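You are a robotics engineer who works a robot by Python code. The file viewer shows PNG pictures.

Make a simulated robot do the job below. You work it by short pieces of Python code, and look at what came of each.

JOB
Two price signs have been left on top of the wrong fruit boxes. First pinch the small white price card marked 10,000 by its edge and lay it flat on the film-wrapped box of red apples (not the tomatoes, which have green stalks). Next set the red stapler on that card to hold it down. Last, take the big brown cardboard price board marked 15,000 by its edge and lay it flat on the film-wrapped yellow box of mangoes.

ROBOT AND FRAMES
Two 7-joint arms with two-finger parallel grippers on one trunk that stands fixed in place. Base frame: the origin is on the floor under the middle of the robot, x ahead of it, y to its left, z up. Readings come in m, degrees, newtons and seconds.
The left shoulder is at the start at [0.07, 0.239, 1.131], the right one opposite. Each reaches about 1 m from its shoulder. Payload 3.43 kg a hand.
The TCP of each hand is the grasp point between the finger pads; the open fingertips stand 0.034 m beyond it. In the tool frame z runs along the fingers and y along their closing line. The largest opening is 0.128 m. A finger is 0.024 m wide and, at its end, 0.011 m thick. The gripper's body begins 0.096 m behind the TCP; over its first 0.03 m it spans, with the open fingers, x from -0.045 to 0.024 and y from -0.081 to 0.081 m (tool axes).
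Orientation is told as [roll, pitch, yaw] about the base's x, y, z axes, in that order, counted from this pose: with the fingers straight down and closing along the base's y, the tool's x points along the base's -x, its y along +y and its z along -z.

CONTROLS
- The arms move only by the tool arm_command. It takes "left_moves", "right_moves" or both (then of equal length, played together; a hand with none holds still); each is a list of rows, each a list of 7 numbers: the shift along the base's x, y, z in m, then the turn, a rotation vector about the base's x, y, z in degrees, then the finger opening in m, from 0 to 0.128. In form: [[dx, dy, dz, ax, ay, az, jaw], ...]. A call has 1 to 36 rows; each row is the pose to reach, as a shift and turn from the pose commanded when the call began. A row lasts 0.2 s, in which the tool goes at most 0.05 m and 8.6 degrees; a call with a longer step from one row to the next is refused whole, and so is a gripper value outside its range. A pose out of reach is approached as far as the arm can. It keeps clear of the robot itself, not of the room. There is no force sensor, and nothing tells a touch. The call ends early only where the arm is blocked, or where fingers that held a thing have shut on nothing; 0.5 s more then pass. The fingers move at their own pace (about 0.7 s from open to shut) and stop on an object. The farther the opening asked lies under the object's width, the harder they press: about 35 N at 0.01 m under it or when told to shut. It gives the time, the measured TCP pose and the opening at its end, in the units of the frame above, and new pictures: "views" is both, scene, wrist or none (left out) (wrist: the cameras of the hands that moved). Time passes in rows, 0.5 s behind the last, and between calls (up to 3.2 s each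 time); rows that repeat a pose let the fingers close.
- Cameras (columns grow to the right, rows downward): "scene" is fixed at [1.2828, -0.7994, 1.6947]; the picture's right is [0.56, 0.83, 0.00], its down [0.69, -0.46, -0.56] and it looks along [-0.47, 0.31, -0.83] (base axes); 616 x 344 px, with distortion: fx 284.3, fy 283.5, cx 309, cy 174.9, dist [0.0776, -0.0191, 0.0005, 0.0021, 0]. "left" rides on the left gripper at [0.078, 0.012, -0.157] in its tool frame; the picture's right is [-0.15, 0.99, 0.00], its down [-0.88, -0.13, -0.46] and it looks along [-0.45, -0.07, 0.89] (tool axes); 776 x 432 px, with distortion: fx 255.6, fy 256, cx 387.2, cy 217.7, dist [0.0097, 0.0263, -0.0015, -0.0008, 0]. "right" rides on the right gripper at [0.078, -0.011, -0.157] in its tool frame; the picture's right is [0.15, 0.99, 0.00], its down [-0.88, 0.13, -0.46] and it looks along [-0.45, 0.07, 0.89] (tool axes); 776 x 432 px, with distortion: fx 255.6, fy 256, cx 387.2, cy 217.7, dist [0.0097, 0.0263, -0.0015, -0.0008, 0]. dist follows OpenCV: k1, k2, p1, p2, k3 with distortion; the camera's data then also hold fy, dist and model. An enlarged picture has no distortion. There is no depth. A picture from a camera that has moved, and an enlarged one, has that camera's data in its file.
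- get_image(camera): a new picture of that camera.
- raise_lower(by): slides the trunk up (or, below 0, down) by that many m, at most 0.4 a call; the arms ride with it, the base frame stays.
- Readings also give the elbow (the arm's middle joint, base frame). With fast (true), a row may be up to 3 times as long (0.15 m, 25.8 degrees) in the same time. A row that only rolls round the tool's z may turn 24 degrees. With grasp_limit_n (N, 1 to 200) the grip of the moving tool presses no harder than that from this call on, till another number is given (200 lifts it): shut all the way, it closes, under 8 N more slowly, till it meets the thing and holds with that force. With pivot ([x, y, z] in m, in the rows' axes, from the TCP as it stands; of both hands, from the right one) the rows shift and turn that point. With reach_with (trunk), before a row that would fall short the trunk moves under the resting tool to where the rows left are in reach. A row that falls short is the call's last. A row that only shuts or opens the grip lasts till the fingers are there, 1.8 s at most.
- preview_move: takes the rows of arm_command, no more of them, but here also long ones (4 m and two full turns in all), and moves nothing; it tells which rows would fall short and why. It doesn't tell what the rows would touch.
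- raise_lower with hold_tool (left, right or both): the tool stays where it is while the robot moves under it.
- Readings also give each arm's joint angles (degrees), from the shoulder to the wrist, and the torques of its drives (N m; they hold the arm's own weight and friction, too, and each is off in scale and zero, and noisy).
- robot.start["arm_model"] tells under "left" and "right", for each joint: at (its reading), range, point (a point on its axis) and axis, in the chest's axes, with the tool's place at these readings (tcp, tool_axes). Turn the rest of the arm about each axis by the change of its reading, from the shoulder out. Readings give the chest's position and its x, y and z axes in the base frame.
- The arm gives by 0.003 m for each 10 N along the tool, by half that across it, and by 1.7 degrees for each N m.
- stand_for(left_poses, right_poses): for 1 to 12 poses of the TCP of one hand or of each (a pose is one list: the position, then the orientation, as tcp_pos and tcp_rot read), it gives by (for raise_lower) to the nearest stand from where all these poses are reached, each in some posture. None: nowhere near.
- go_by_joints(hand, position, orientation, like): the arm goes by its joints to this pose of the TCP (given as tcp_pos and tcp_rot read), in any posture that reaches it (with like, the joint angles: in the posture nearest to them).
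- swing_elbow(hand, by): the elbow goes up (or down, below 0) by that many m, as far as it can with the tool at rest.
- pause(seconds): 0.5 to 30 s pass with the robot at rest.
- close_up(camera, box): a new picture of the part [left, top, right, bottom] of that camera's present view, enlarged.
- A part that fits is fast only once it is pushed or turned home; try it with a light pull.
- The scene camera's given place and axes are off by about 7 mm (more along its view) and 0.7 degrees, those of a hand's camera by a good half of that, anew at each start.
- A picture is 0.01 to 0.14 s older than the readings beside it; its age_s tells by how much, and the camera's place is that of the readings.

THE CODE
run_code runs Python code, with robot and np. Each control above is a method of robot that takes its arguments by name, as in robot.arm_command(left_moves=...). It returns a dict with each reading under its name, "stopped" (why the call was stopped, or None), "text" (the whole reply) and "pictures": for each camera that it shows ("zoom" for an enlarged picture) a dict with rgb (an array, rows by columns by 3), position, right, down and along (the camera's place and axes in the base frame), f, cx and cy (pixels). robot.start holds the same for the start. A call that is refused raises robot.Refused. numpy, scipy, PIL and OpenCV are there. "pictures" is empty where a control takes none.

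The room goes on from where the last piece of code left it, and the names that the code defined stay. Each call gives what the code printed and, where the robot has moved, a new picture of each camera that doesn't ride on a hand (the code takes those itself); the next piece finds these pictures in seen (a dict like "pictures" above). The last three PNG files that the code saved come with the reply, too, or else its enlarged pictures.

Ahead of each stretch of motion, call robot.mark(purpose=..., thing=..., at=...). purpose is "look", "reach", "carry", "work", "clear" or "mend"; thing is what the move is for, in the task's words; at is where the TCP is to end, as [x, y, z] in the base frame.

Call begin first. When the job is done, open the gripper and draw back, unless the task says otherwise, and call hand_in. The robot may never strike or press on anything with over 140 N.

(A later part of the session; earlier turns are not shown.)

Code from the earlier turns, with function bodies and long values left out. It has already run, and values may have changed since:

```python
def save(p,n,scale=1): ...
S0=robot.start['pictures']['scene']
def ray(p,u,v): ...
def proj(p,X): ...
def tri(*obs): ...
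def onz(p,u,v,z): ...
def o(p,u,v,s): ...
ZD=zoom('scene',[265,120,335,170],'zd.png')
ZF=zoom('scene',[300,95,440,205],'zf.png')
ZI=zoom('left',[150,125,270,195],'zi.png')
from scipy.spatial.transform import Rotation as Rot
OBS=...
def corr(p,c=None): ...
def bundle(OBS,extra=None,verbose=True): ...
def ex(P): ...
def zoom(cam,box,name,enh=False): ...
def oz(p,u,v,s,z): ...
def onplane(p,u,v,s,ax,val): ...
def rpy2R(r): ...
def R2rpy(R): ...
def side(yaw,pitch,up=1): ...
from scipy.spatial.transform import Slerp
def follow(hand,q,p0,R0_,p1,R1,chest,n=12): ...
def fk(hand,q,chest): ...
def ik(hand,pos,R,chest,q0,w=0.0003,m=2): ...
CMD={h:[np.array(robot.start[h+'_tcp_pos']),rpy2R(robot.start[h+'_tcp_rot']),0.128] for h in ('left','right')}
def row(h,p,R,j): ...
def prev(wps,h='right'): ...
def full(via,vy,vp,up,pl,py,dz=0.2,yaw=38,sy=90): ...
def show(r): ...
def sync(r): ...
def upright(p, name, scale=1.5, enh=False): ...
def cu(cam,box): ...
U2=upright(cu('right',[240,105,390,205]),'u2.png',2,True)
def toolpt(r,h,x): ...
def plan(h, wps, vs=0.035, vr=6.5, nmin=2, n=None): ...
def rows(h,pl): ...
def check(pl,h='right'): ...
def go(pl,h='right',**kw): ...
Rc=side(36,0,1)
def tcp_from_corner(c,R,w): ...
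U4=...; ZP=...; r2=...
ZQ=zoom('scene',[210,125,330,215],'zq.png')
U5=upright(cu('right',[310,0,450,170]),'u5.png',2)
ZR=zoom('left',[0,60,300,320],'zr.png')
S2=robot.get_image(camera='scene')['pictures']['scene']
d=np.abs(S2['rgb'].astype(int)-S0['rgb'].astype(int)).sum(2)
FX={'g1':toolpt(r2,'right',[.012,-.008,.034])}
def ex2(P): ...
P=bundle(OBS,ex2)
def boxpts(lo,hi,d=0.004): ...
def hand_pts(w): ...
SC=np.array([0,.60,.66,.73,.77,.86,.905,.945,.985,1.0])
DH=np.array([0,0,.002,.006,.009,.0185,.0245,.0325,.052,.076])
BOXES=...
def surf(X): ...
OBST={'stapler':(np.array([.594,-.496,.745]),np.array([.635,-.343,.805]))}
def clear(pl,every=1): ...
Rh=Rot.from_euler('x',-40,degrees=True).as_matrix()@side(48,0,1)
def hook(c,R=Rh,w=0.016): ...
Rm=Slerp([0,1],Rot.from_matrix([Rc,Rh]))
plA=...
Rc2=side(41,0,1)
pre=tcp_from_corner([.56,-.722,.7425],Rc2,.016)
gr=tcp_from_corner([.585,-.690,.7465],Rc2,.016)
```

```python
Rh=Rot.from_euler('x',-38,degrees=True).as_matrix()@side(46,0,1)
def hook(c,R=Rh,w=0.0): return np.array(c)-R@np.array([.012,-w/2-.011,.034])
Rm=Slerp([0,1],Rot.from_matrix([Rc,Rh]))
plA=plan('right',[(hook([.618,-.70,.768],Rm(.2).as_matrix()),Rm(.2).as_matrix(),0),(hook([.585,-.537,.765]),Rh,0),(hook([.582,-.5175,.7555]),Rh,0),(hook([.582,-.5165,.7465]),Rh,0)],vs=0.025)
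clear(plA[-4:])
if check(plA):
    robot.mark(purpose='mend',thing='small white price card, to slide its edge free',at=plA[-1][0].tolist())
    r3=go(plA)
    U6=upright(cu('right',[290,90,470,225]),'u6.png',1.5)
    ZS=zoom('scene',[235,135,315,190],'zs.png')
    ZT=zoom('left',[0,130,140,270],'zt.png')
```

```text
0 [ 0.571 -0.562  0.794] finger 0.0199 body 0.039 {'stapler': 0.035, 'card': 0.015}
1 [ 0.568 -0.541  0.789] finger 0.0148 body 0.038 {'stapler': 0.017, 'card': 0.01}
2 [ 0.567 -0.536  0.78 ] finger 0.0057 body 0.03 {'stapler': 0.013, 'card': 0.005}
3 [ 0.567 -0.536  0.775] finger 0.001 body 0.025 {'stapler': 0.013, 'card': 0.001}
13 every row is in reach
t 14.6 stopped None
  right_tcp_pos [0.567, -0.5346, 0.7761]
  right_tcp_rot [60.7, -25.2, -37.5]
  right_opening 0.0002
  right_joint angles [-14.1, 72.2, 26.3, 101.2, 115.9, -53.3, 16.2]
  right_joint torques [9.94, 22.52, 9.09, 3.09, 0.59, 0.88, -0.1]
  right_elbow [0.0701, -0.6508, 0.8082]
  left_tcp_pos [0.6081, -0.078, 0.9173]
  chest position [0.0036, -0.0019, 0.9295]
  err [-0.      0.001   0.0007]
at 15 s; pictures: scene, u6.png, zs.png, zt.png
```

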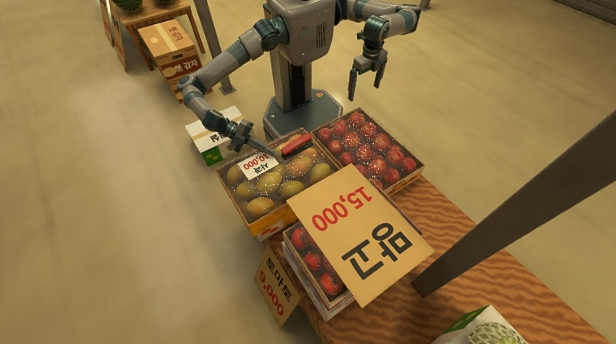

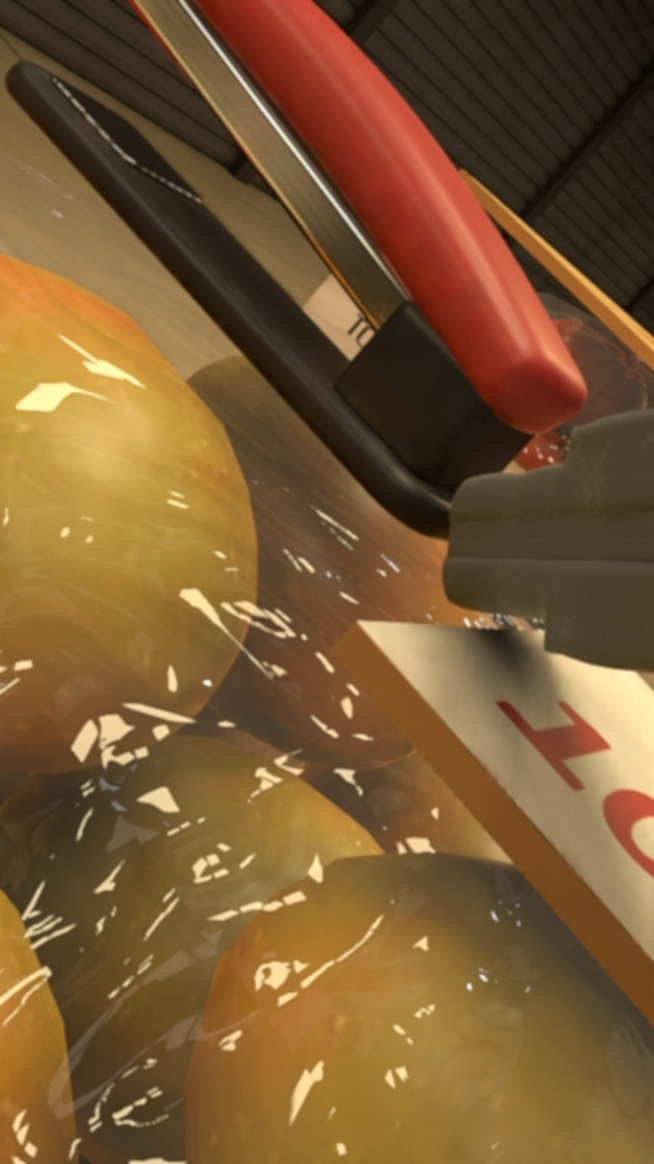

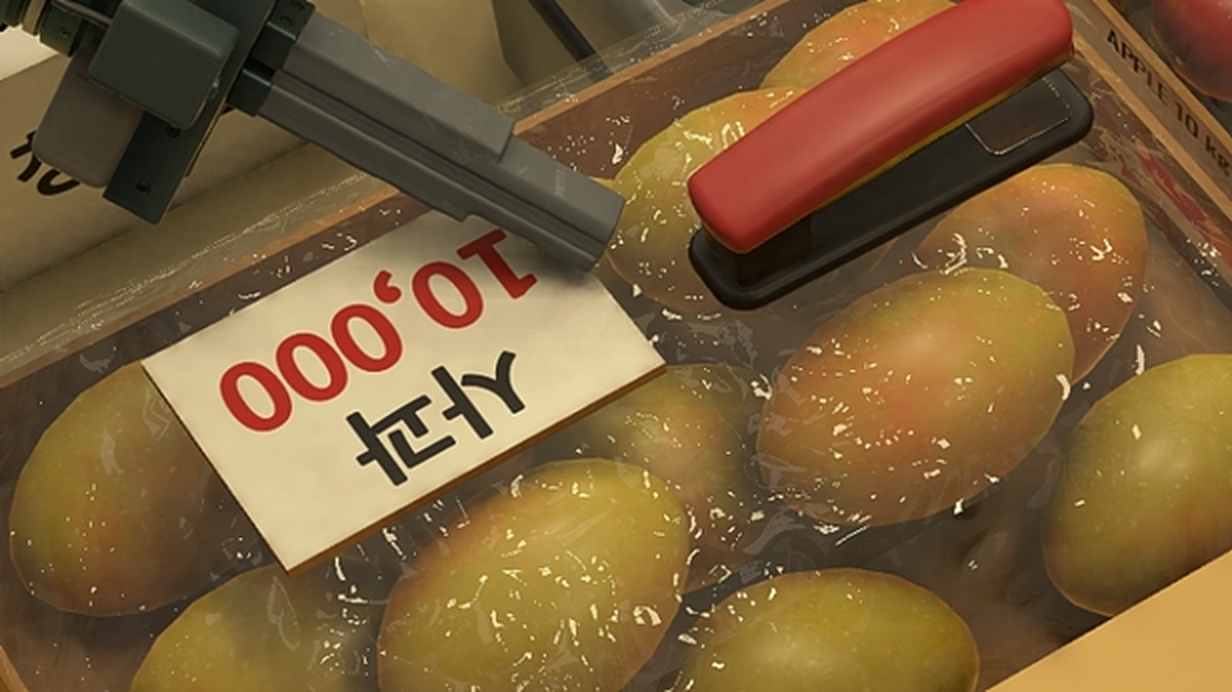

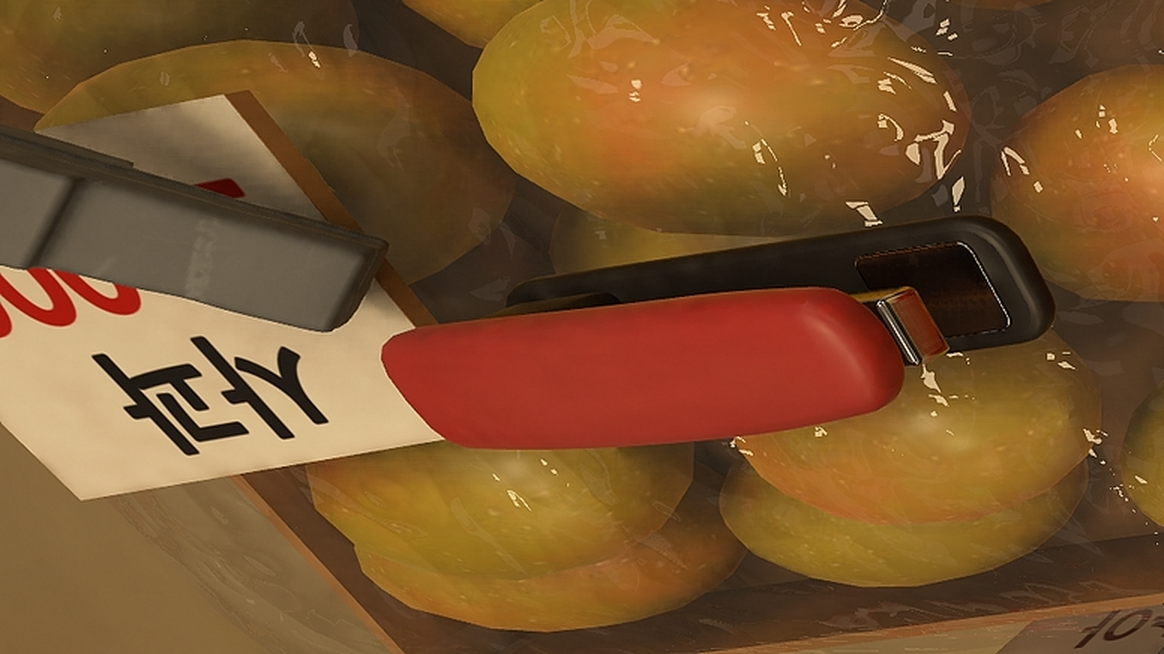

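```python
Rr=rpy2R(r3['right_tcp_rot']);tp=np.array(r3['right_tcp_pos'])
def on_tool_x(p,u,v,s,r,xv,h='right'):
    Rr=rpy2R(r[h+'_tcp_rot']);tp=np.array(r[h+'_tcp_pos'])
    oo,d=ray(*o(corr(p),u,v,s));t=(xv-(oo-tp)@Rr[:,0])/(d@Rr[:,0]);X=oo+t*d;return X,Rr.T@(X-tp)
for uv in [(447,543),(444,580),(452,601),(478,611),(544,617),(546,650)]:
    print(uv,on_tool_x(U6,*uv,1.5,r3,.011))
print('card corner top/bottom',onplane(U6,359,621,1.5,0,.5374),onplane(U6,334,650,1.5,0,.5374),'edge',[onplane(U6,520,628,1.5,0,x) for x in (.57,.58,.59)])
print(proj(corr(U6),[toolpt(r3,'right',[.012,-.011,.034]),toolpt(r3,'right',[.012,0,.034])])*1.5)
print('stapler',[onplane(U6,*uv,1.5,0,x) for uv,x in [((8,90),.599),((400,517),.598),((25,62),.60),((330,10),.615),((440,145),.615),((587,395),.625),((500,415),.601),((205,10),.599)]])
```

```text
(447, 543) (array([ 0.5866, -0.5074,  0.7523]), array([ 0.011 , -0.002 ,  0.0396]))
(444, 580) (array([ 0.5859, -0.5119,  0.7478]), array([ 0.011 , -0.0084,  0.0385]))
(452, 601) (array([ 0.5821, -0.5171,  0.7475]), array([ 0.011 , -0.0118,  0.0331]))
(478, 611) (array([ 0.5734, -0.5248,  0.7522]), array([ 0.011 , -0.0129,  0.0205]))
(544, 617) (array([ 0.5555, -0.5392,  0.7638]), array([ 0.011 , -0.0126, -0.0052]))
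(546, 650) (array([ 0.554 , -0.5431,  0.7612]), array([ 0.011 , -0.017 , -0.0073]))
card corner top/bottom [ 0.5374 -0.5269  0.7497] [ 0.5374 -0.527   0.7446] edge [array([ 0.57  , -0.5329,  0.7563]), array([ 0.58  , -0.5297,  0.7536]), array([ 0.59  , -0.5264,  0.7509])]
[[445.0644 595.3479]
 [453.9716 530.0981]]
stapler [array([ 0.599 , -0.3531,  0.7448]), array([ 0.598, -0.492,  0.746]), array([ 0.6   , -0.3509,  0.7516]), array([ 0.615 , -0.3919,  0.8049]), array([ 0.615 , -0.4347,  0.8002]), array([ 0.625 , -0.4917,  0.784 ]), array([ 0.601 , -0.4919,  0.7722]), array([ 0.599 , -0.3818,  0.7874])]
at 15 s; pictures: none, as the robot has not moved
```

```python
pl=plan('right',[(hook([.5825,-.519,.7445]),Rh,0),(hook([.583,-.5655,.7443]),Rh,0)],n=9)
robot.mark(purpose='work',thing='small white price card, slide its edge out over the film',at=pl[-1][0].tolist())
r4=go(pl)
U7=upright(cu('right',[290,90,470,225]),'u7.png',1.0)
ZS=zoom('scene',[215,140,305,205],'zs.png')
```

```text
t 16.8 stopped None
  right_tcp_pos [0.5663, -0.5798, 0.7771]
  right_tcp_rot [61.3, -25.1, -37.5]
  right_opening 0.0002
  right_joint angles [-10.9, 71.8, 26.1, 92.7, 119.7, -59.5, 9.3]
  right_joint torques [7.27, 22.27, 6.53, 1.43, -0.84, 0.32, -0.09]
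  right_elbow [0.0759, -0.6493, 0.8088]
  left_tcp_pos [0.6079, -0.078, 0.9173]
  chest position [0.0022, -0.0019, 0.93]
  err [-0.0017  0.0048  0.0039]
at 17 s; pictures: scene, u7.png, zs.png
```

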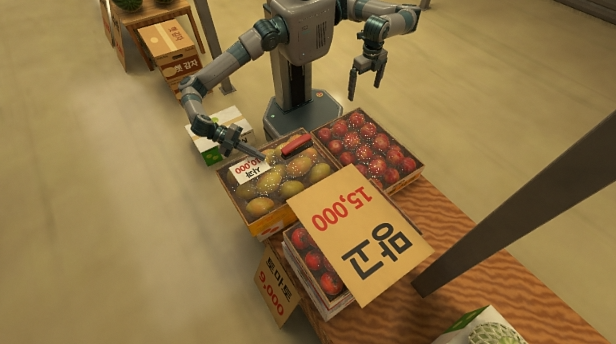

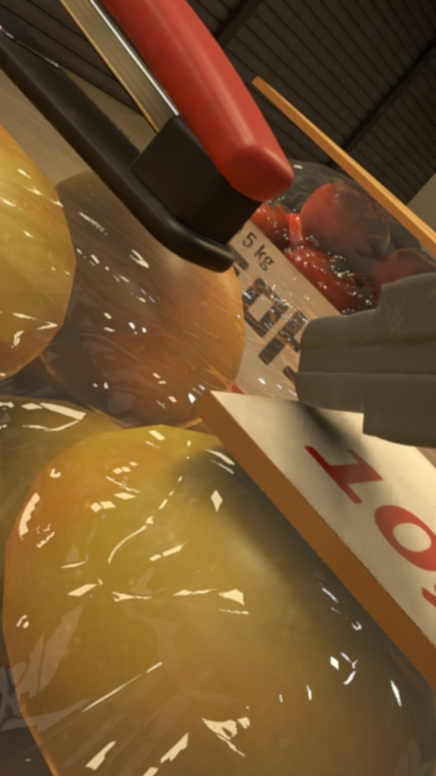

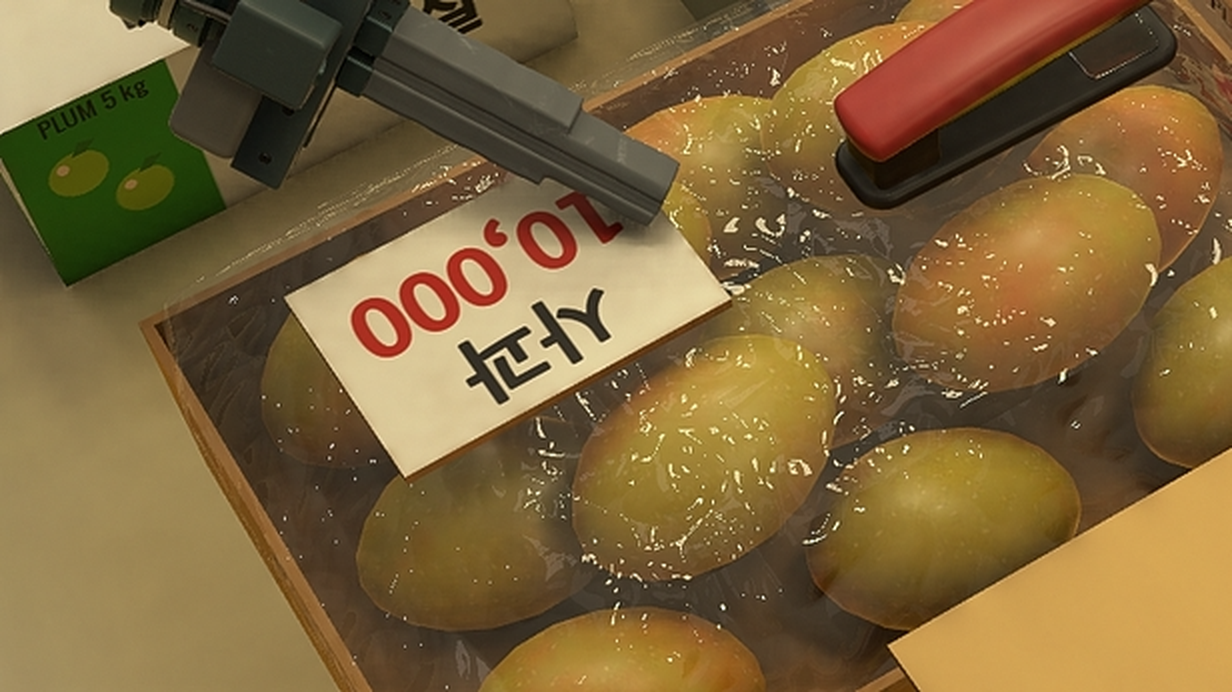

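```python
print([oz(ZS,*uv,2,0.7505) for uv in [(284,298),(731,298),(405,476)]],'box corner',oz(ZS,138,323,2,0.669))
print(onplane(U7,212,391,1,0,.536))
```

```text
[array([ 0.5409, -0.7036,  0.7505]), array([ 0.6378, -0.561 ,  0.7505]), array([ 0.6404, -0.7012,  0.7505])] box corner [ 0.4543 -0.7506  0.669 ]
[ 0.536  -0.5641  0.7503]
at 17 s; pictures: none, as the robot has not moved
```

```python
Rc2=side(40,0,1)
pre=tcp_from_corner([.562,-.728,.7425],Rc2,.016);gr=tcp_from_corner([.59,-.690,.7465],Rc2,.016)
a=[(hook([.583,-.568,.746]),Rh,0),(hook([.583,-.5705,.747]),Rh,0),(hook([.583,-.571,.7475]),Rh,0),(hook([.583,-.570,.753]),Rh,0)]
Rm=Slerp([0,1],Rot.from_matrix([Rh,Rc2]))
keep=CMD['right'];CMD['right']=list(a[-1])
b=plan('right',[(hook([.582,-.580,.772]),Rh,0),(tcp_from_corner([.565,-.722,.775],Rc2,.016),Rc2,.016),(tcp_from_corner([.562,-.729,.76],Rc2,.016),Rc2,.016),(pre,Rc2,.016)],vs=0.025)
CMD['right']=keep
OBST['card']=(np.array([.537,-.714,.7455]),np.array([.641,-.571,.7506]))
pl=a+b;clear(pl)
if check(pl+[(gr,Rc2,.016)]):
    robot.mark(purpose='reach',thing='small white price card, by its free edge',at=gr.tolist())
    r5=go(pl)
    U8=upright(cu('right',[310,110,450,215]),'u8.png',1.5)
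    ZS=zoom('scene',[205,145,295,205],'zs.png')
```

```text
0 [ 0.568 -0.587  0.775] finger 0.0005 body 0.024 {'stapler': 0.059, 'card': 0.0}
1 [ 0.568 -0.59   0.776] finger 0.0015 body 0.025 {'stapler': 0.062, 'card': 0.0}
2 [ 0.568 -0.59   0.776] finger 0.002 body 0.025 {'stapler': 0.062, 'card': 0.0}
3 [ 0.568 -0.589  0.782] finger 0.0075 body 0.031 {'stapler': 0.061, 'card': 0.003}
4 [ 0.568 -0.591  0.787] finger 0.0122 body 0.036 {'stapler': 0.063, 'card': 0.007}
5 [ 0.567 -0.597  0.8  ] finger 0.0252 body 0.049 {'stapler': 0.069, 'card': 0.02}
6 [ 0.566 -0.611  0.801] finger 0.0212 body 0.045 {'stapler': 0.078, 'card': 0.016}
7 [ 0.564 -0.632  0.8  ] finger 0.0222 body 0.04 {'stapler': 0.1, 'card': 0.017}
8 [ 0.561 -0.658  0.798] finger 0.0228 body 0.037 {'stapler': 0.126, 'card': 0.018}
9 [ 0.558 -0.685  0.796] finger 0.0231 body 0.062 {'stapler': 0.154, 'card': 0.018}
10 [ 0.554 -0.711  0.793] finger 0.0272 body 0.142 {'stapler': 0.182, 'card': 0.017}
11 [ 0.551 -0.734  0.789] finger 0.0332 body 0.33 {'stapler': 0.206, 'card': 0.016}
12 [ 0.547 -0.751  0.784] finger 0.0383 body 0.32 {'stapler': 0.225, 'card': 0.015}
13 [ 0.544 -0.76   0.768] finger 0.0276 body 0.303 {'stapler': 0.235, 'card': 0.015}
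14 [ 0.544 -0.76   0.755] finger 0.0147 body 0.29 {'stapler': 0.235, 'card': 0.015}
15 [ 0.544 -0.759  0.751] finger 0.0099 body 0.286 {'stapler': 0.234, 'card': 0.014}
17 every row is in reach
t 21.1 stopped None
  right_tcp_pos [0.5426, -0.758, 0.7512]
  right_tcp_rot [89.9, 0.1, -49.9]
  right_opening 0.016
  right_joint angles [22.5, 64.6, 11.5, 36.1, 137.9, -91.4, -0.2]
  right_joint torques [11.7, 25.92, 4.7, 6.66, 1.13, 0.19, 0.01]
  right_elbow [0.168, -0.628, 0.778]
  left_tcp_pos [0.608, -0.0781, 0.9174]
  chest position [0.0023, -0.0029, 0.929]
  err [-0.0011  0.001   0.0007]
at 21 s; pictures: scene, u8.png, zs.png
```

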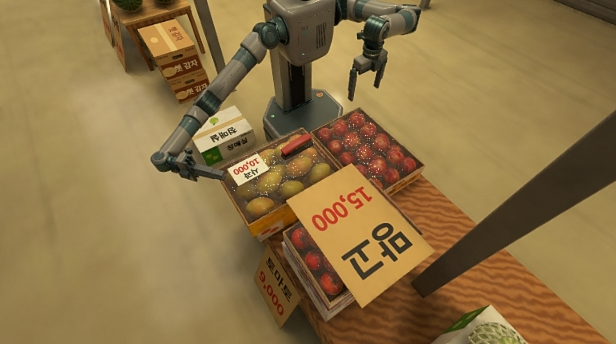

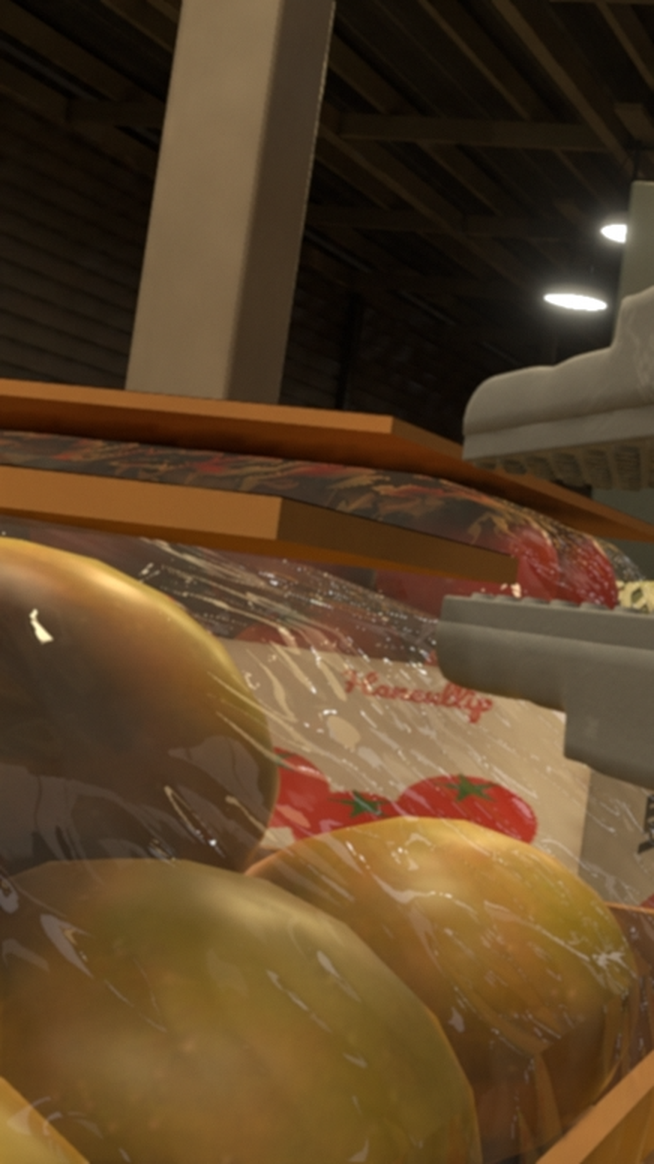

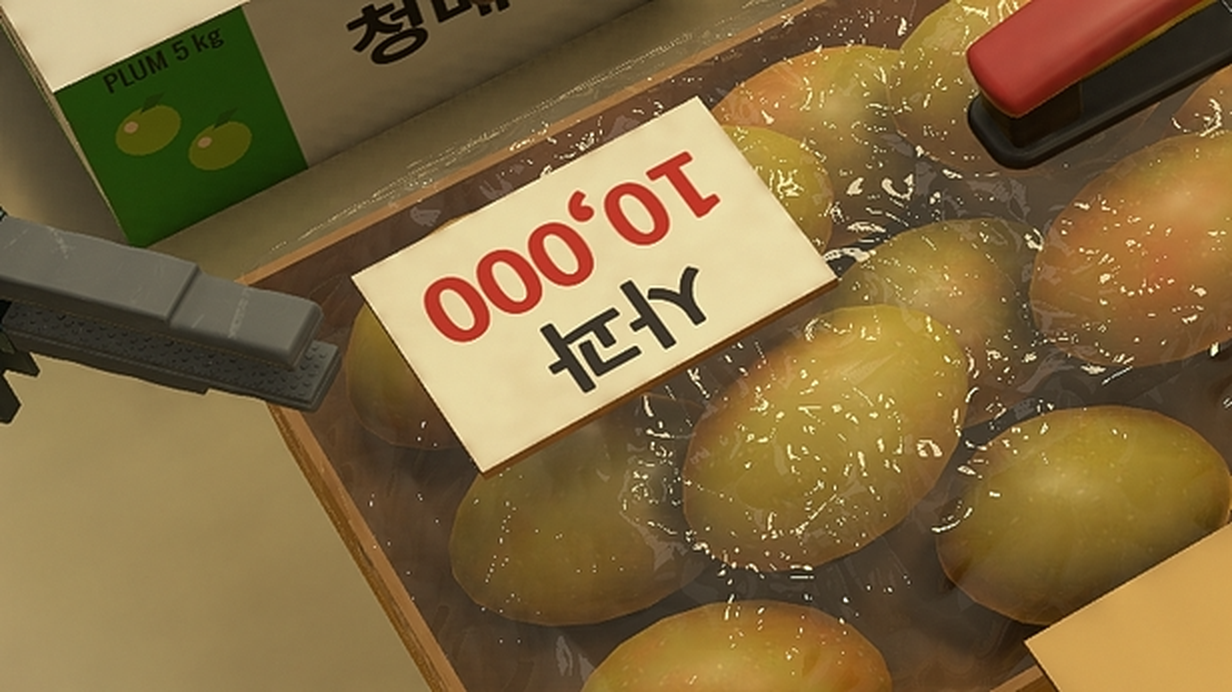

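```python
cc=[oz(ZS,*uv,2,0.7505) for uv in [(350,276),(698,96),(837,278),(482,472)]];print(cc)
print('card bottom',onplane(U8,274,541,1.5,0,cc[0][0]),onplane(U8,513,583,1.5,0,cc[3][0]),'finger top',onplane(U8,443,596,1.5,0,.561))
gr=tcp_from_corner([.586,-.691,.7456],Rc2,.016)
pl=plan('right',[(tcp_from_corner([.575,-.708,.7432],Rc2,.016),Rc2,.016),(gr,Rc2,.016)],n=7)
r6=go(pl+[(gr,Rc2,.016),(gr,Rc2,0.0)])
U9=upright(cu('right',[310,110,450,215]),'u9.png',1.5)
ZS=zoom('scene',[205,145,295,205],'zs.png')
```

```text
[array([ 0.5413, -0.7117,  0.7505]), array([ 0.5387, -0.5707,  0.7505]), array([ 0.6392, -0.5689,  0.7505]), array([ 0.6418, -0.7092,  0.7505])]
card bottom [ 0.5413 -0.7108  0.7461] [ 0.6418 -0.7081  0.7472] finger top [ 0.561  -0.7257  0.7423]
t 23.6 stopped None
  right_tcp_pos [0.5671, -0.7193, 0.7546]
  right_tcp_rot [90.2, 0.2, -50.1]
  right_opening 0.0037
  right_joint angles [15.5, 62.4, 15.6, 49.1, 138.5, -82.6, 4.3]
  right_joint torques [11.7, 23.33, 4.43, 6.97, 0.7, -0.24, -0.08]
  right_elbow [0.1488, -0.6224, 0.7549]
  left_tcp_pos [0.609, -0.076, 0.9172]
  chest position [0.0023, -0.0027, 0.929]
  err [-0.0006  0.0027  0.001 ]
at 24 s; pictures: scene, u9.png, zs.png
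```

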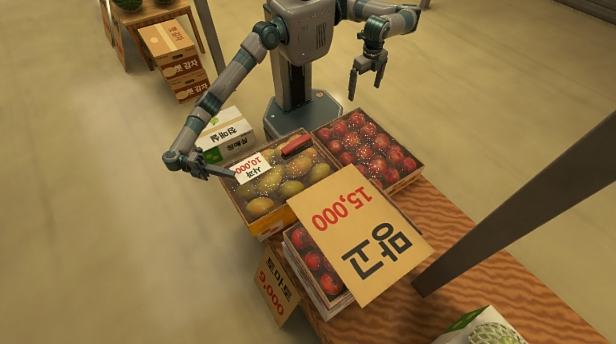

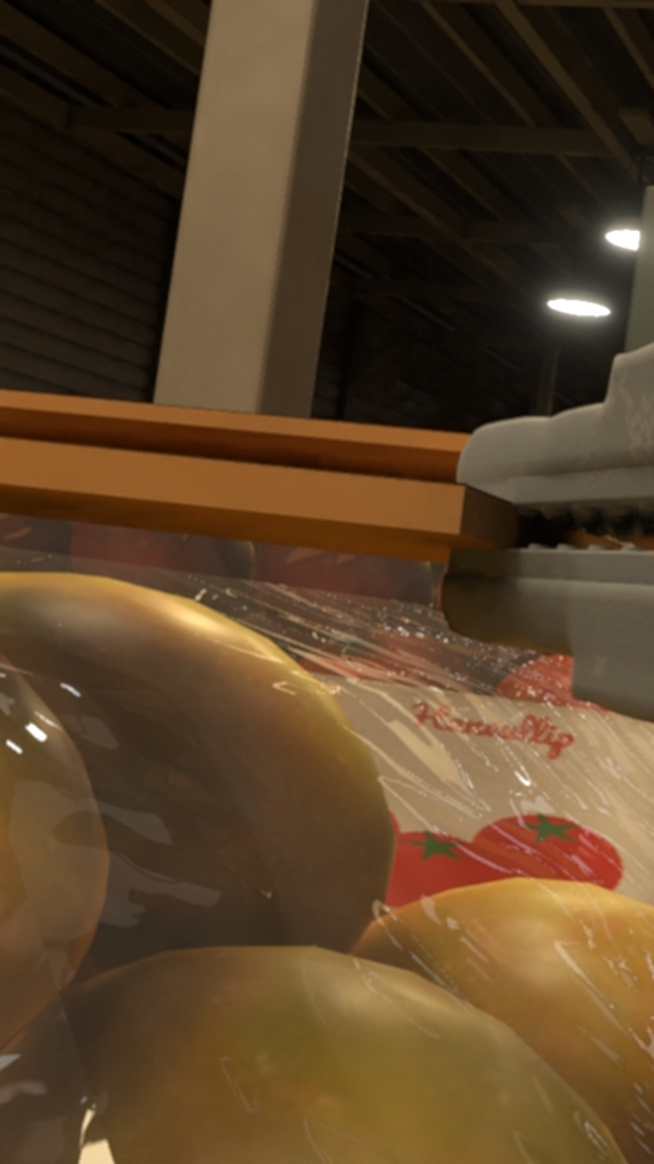

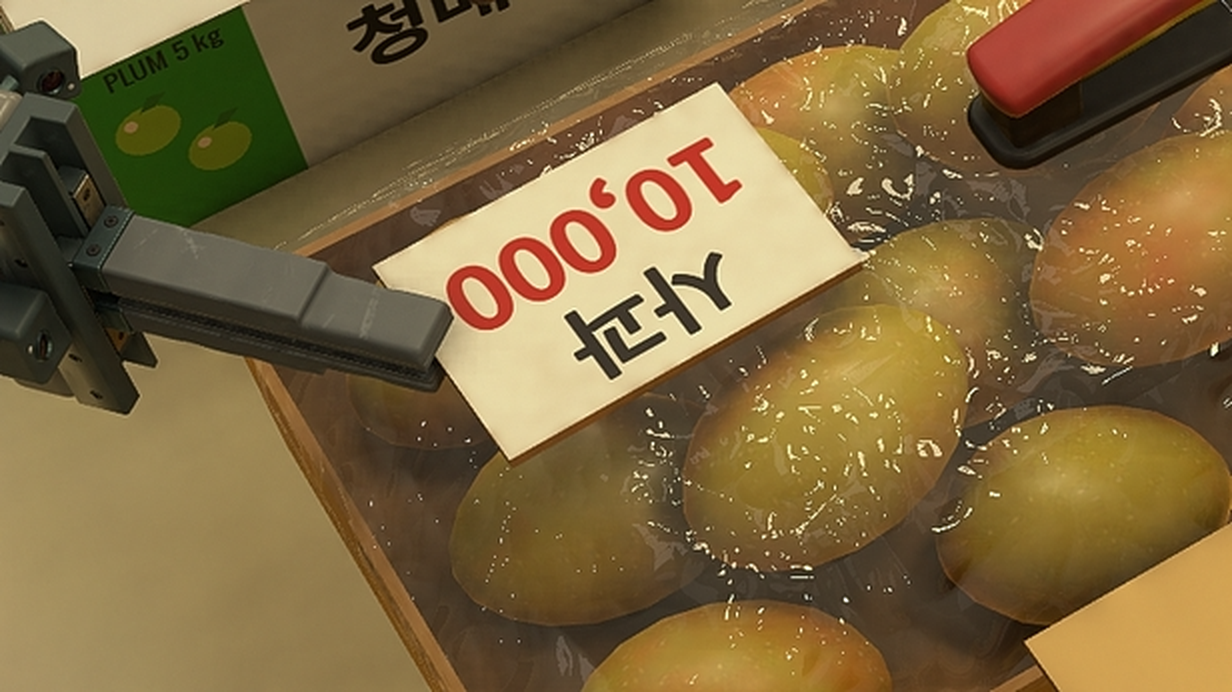

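```python
ZU=zoom('left',[0,130,140,270],'zu.png')
U10=upright(cu('right',[340,0,430,110]),'u10.png',1.5)
ZV=zoom('left',[265,0,505,200],'zv.png')
cc=np.array([oz(ZS,*uv,2,0.757) for uv in [(372,265),(719,83),(864,261),(509,459)]]);print(cc)
Rr=rpy2R(r6['right_tcp_rot']);CT=(cc-r6['right_tcp_pos'])@Rr;print(CT)
print('near corner',onplane(U9,465,485,1.5,0,cc[0][0]),onplane(U9,459,535,1.5,0,cc[0][0]))
print(proj(corr(ZU),cc)*1.5,proj(corr(U10),cc)*1.5)
```

```text
[[ 0.5464 -0.7038  0.757 ]
 [ 0.5428 -0.5631  0.757 ]
 [ 0.6426 -0.559   0.757 ]
 [ 0.6467 -0.7     0.757 ]]
[[ 0.0251  0.0023 -0.006 ]
 [ 0.1354  0.0016  0.0816]
 [ 0.0745  0.0016  0.1607]
 [-0.0362  0.0023  0.0735]]
near corner [ 0.5464 -0.7045  0.7574] [ 0.5464 -0.7046  0.7521]
[[-398.3385  225.014 ]
 [  71.5878  135.4612]
 [ 371.9136  465.1732]
 [ -47.5441  537.4937]] [[1107.7189  520.1072]
 [  37.8984  402.8564]
 [ 556.92    506.224 ]
 [1291.5266  591.8596]]
at 24 s; pictures: zu.png, u10.png, zv.png
```

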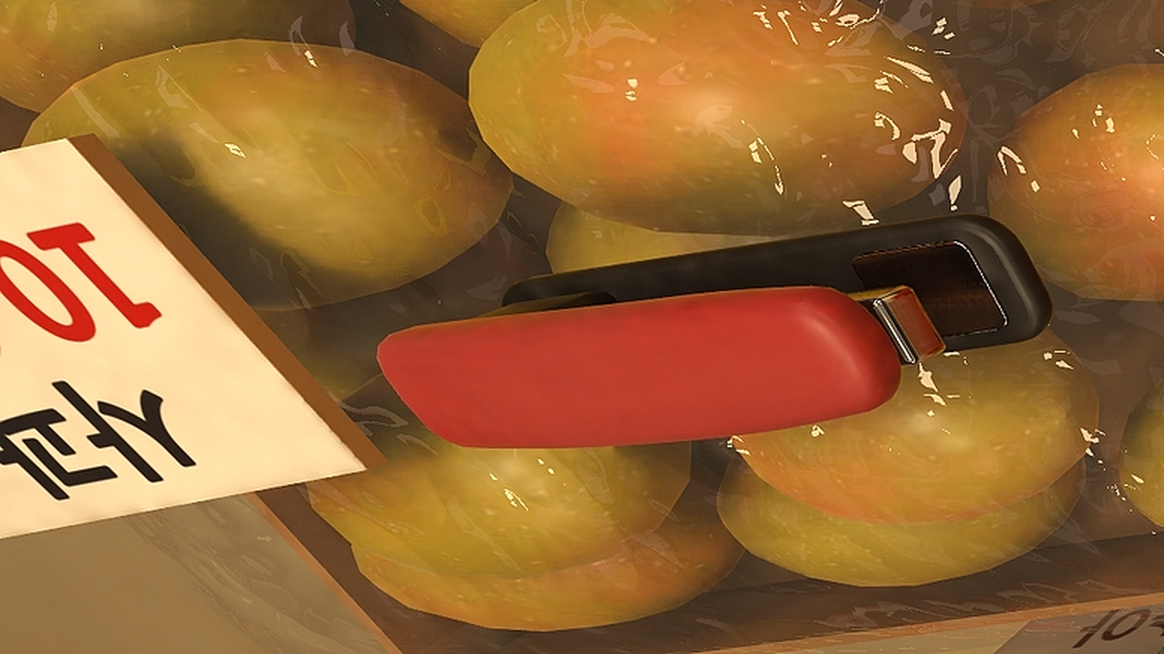

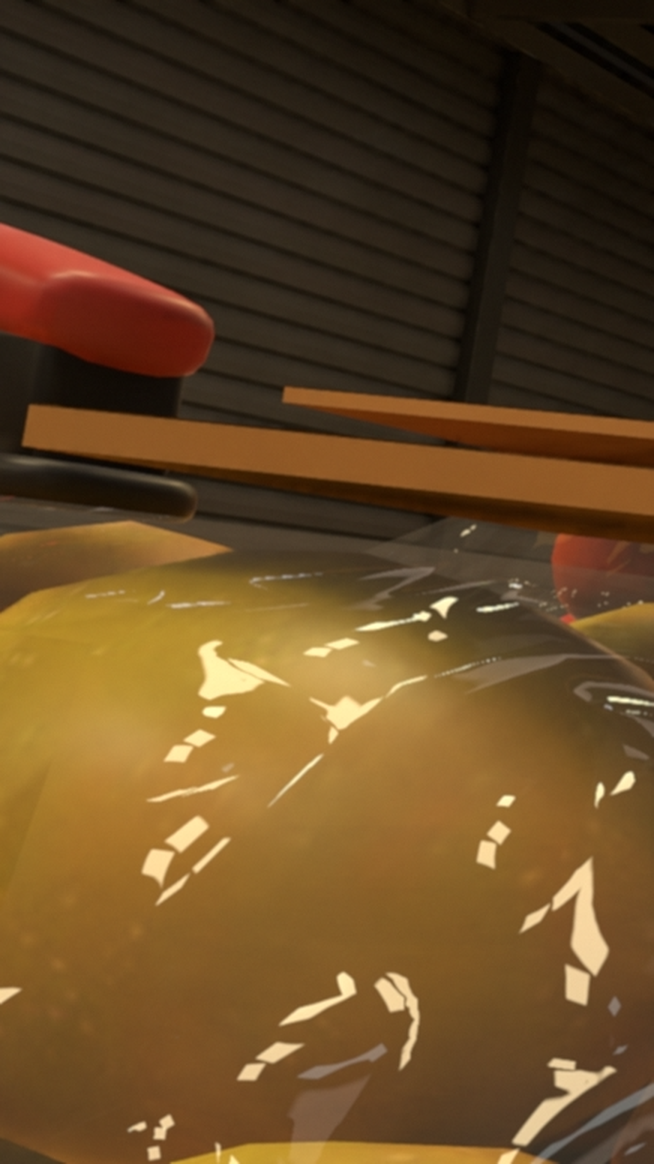

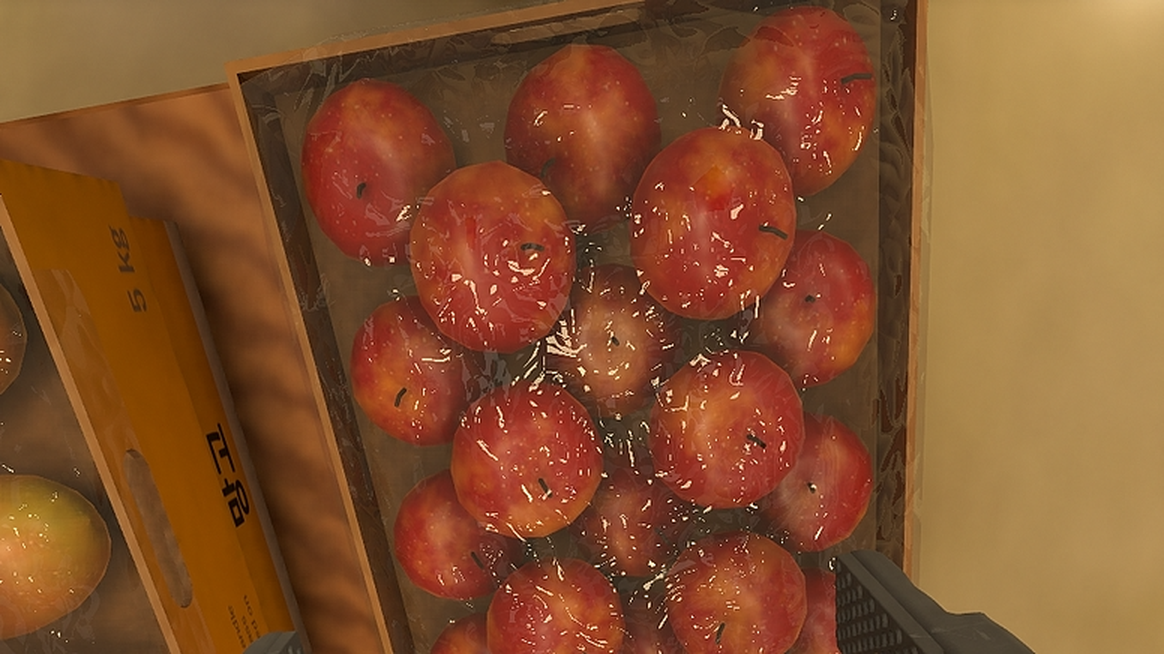

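```python
for a,rad,b in [((433,215),49,(493,256)),((506,290),52,(527,461)),((610,238),51,(713,223)),((687,313),53,(728,429))]:
    X,e=tri(o(corr(ZF),*a,2),o(corr(ZV),*b,1.5));rr=rad/2/ZF['f']*((X-ZF['position'])@ZF['along']);print(X,np.round(e,4),'r',round(rr,4),'top',round(X[2]+rr,4))
for a,b in [((459,172),(542,247)),((532,259),(551,493)),((632,193),(786,236)),((688,293),(765,446))]:
    print('stalk',*tri(o(corr(ZF),*a,2),o(corr(ZV),*b,1.5)))
CT[:,1]=0
def Rx(a): return Rot.from_euler('x',a,degrees=True).as_matrix()
Rn=side(38.2,0,1);print(CT@Rn.T)
def place_pose(alpha,zfar,cx=.59,yfar=.03):
    R=Rx(-alpha)@Rn;far=(CT[1]+CT[2])/2+[0,-.0025,0]
    return np.array([cx,yfar,zfar])-R@far,R
OBST.pop('card',None);OBST['lefthand']=(np.array([.595,-.16,.88]),np.array([.625,.01,1.2]))
pp,Rp=place_pose(20,.637+.03);print(pp)
plC=plan('right',[(gr+[0,.015,.05],Rc2,0),([.56,-.62,.84],Rn,0),([.56,-.36,.84],Rx(-8)@Rn,0),(pp+[0,-.04,.035],Rp,0),(pp,Rp,0)],vs=0.035)
clear(plC)
g=np.array([(CT[0]*(1-a)+CT[1]*a)*(1-b)+(CT[3]*(1-a)+CT[2]*a)*b for a in np.linspace(0,1,15) for b in np.linspace(0,1,11)])
for k,(lo,hi) in OBST.items(): print(k,min(np.linalg.norm(np.maximum(np.maximum(lo-(g@R.T+p),(g@R.T+p)-hi),0),axis=1).min() for p,R,j in plC))
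p2,_=place_pose(20,.637);R45=Rx(-48)@Rn
rel=[(p2,Rp,0),(hook([.58,-.10,.64],R45,.035),R45,.035),(hook([.58,-.125,.64],R45,.035),R45,.035)]
clear(rel);check(plC+rel)
```

```text
[ 0.5181 -0.1008  0.598 ] [0.0014 0.0014] r 0.0405 top 0.6386
[ 0.6174 -0.1021  0.5989] [0.0004 0.0004] r 0.0416 top 0.6405
[0.5414 0.0463 0.5048] [0.0357 0.0357] r 0.0454 top 0.5502
[0.6531 0.0449 0.5041] [0.0297 0.0297] r 0.0456 top 0.5497
stalk [ 0.5177 -0.076   0.6332] [7.885420983731942e-05, 7.885420983724692e-05]
stalk [ 0.6278 -0.0897  0.6377] [7.199030410249046e-05, 7.199030410261408e-05]
stalk [0.5453 0.0736 0.5442] [0.02486226207230101, 0.02486226207230104]
stalk [0.6546 0.0558 0.5242] [0.01775233719220784, 0.017752337192207944]
[[-0.0202  0.0161  0.    ]
 [-0.0196  0.1569  0.    ]
 [ 0.0802  0.158   0.    ]
 [ 0.0801  0.017   0.    ]]
[ 0.5597 -0.1171  0.7232]
0 [ 0.568 -0.722  0.757] finger 0.0072 body 0.292 {'stapler': 0.195, 'lefthand': 0.543}
1 [ 0.568 -0.721  0.767] finger 0.0168 body 0.302 {'stapler': 0.194, 'lefthand': 0.539}
2 [ 0.568 -0.717  0.783] finger 0.0315 body 0.318 {'stapler': 0.19, 'lefthand': 0.533}
3 [ 0.568 -0.709  0.8  ] finger 0.0471 body 0.066 {'stapler': 0.182, 'lefthand': 0.523}
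4 [ 0.567 -0.694  0.815] finger 0.0594 body 0.036 {'stapler': 0.168, 'lefthand': 0.506}
5 [ 0.563 -0.664  0.831] finger 0.0685 body 0.038 {'stapler': 0.139, 'lefthand': 0.475}
6 [ 0.56  -0.628  0.84 ] finger 0.0771 body 0.039 {'stapler': 0.105, 'lefthand': 0.439}
7 [ 0.56  -0.596  0.84 ] finger 0.0774 body 0.036 {'stapler': 0.075, 'lefthand': 0.406}
8 [ 0.56  -0.563  0.84 ] finger 0.0774 body 0.037 {'stapler': 0.046, 'lefthand': 0.373}
9 [ 0.56  -0.529  0.84 ] finger 0.0773 body 0.039 {'stapler': 0.026, 'lefthand': 0.34}
10 [ 0.56  -0.495  0.84 ] finger 0.0772 body 0.04 {'stapler': 0.023, 'lefthand': 0.306}
11 [ 0.56  -0.461  0.84 ] finger 0.0772 body 0.042 {'stapler': 0.023, 'lefthand': 0.272}
12 [ 0.56  -0.427  0.84 ] finger 0.0771 body 0.043 {'stapler': 0.023, 'lefthand': 0.238}
13 [ 0.56  -0.393  0.84 ] finger 0.0771 body 0.045 {'stapler': 0.022, 'lefthand': 0.205}
14 [ 0.56 -0.36  0.84] finger 0.0803 body 0.046 {'stapler': 0.022, 'lefthand': 0.173}
15 [ 0.56  -0.328  0.837] finger 0.0832 body 0.046 {'stapler': 0.028, 'lefthand': 0.142}
16 [ 0.56  -0.296  0.829] finger 0.0834 body 0.041 {'stapler': 0.046, 'lefthand': 0.115}
17 [ 0.56  -0.264  0.817] finger 0.0835 body 0.032 {'stapler': 0.069, 'lefthand': 0.094}
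18 [ 0.56  -0.232  0.802] finger 0.0897 body 0.03 {'stapler': 0.078, 'lefthand': 0.087}
19 [ 0.56  -0.202  0.785] finger 0.1362 body 0.03 {'stapler': 0.09, 'lefthand': 0.092}
20 [ 0.56  -0.174  0.768] finger 0.1112 body 0.041 {'stapler': 0.108, 'lefthand': 0.099}
21 [ 0.56  -0.152  0.755] finger 0.0971 body 0.113 {'stapler': 0.124, 'lefthand': 0.11}
22 [ 0.56  -0.136  0.742] finger 0.0842 body 0.078 {'stapler': 0.137, 'lefthand': 0.112}
23 [ 0.56  -0.126  0.732] finger 0.0738 body 0.061 {'stapler': 0.146, 'lefthand': 0.115}
24 [ 0.56  -0.119  0.725] finger 0.0675 body 0.051 {'stapler': 0.151, 'lefthand': 0.117}
25 [ 0.56  -0.117  0.723] finger 0.0654 body 0.049 {'stapler': 0.152, 'lefthand': 0.118}
stapler 0.024966625066986832
lefthand 0.07089764919415362
0 [ 0.56  -0.117  0.693] finger 0.0354 body 0.019 {'stapler': 0.156, 'lefthand': 0.138}
1 [ 0.561 -0.099  0.682] finger 0.003 body 0.041 {'stapler': 0.178, 'lefthand': 0.135}
2 [ 0.561 -0.124  0.682] finger 0.003 body 0.054 {'stapler': 0.159, 'lefthand': 0.135}
29 every row is in reach
at 24 s; pictures: scene
```

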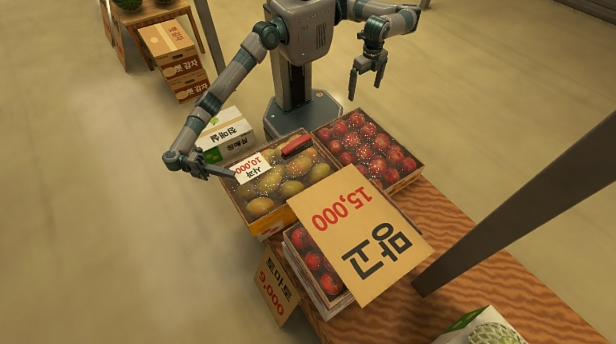

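```python
BOXES['apple']=((.666,-.048),(.251,.17),.643)
pp,Rp=place_pose(18,.662)
plC=plan('right',[(gr+[0,.015,.05],Rc2,0),([.56,-.62,.84],Rn,0),([.56,-.36,.84],Rx(-7)@Rn,0),(pp+[0,-.04,.038],Rp,0),(pp,Rp,0)],vs=0.035)
if check(plC):
    robot.mark(purpose='carry',thing='small white price card, to the box of red apples',at=place_pose(18,.643)[0].tolist())
    r7=go(plC)
    U11=upright(cu('right',[260,0,500,215]),'u11.png',2)
    ZS=zoom('scene',[295,95,415,185],'zs.png')
    ZV=zoom('left',[265,0,505,200],'zv.png')
```

```text
26 every row is in reach
t 30.6 stopped None
  right_tcp_pos [0.56, -0.1163, 0.714]
  right_tcp_rot [78.6, -13.7, -50.4]
  right_opening 0.0037
  right_joint angles [8.8, 25.0, -15.8, 137.9, 32.3, -54.4, 79.8]
  right_joint torques [12.21, 5.15, 3.42, 7.57, -0.07, 1.17, -0.01]
  right_elbow [0.1627, -0.4115, 0.5508]
  left_tcp_pos [0.6097, -0.0785, 0.9165]
  chest position [0.004, -0.002, 0.9313]
  err [0.0003 0.0026 0.001 ]
at 31 s; pictures: scene, u11.png, zs.png, zv.png
```

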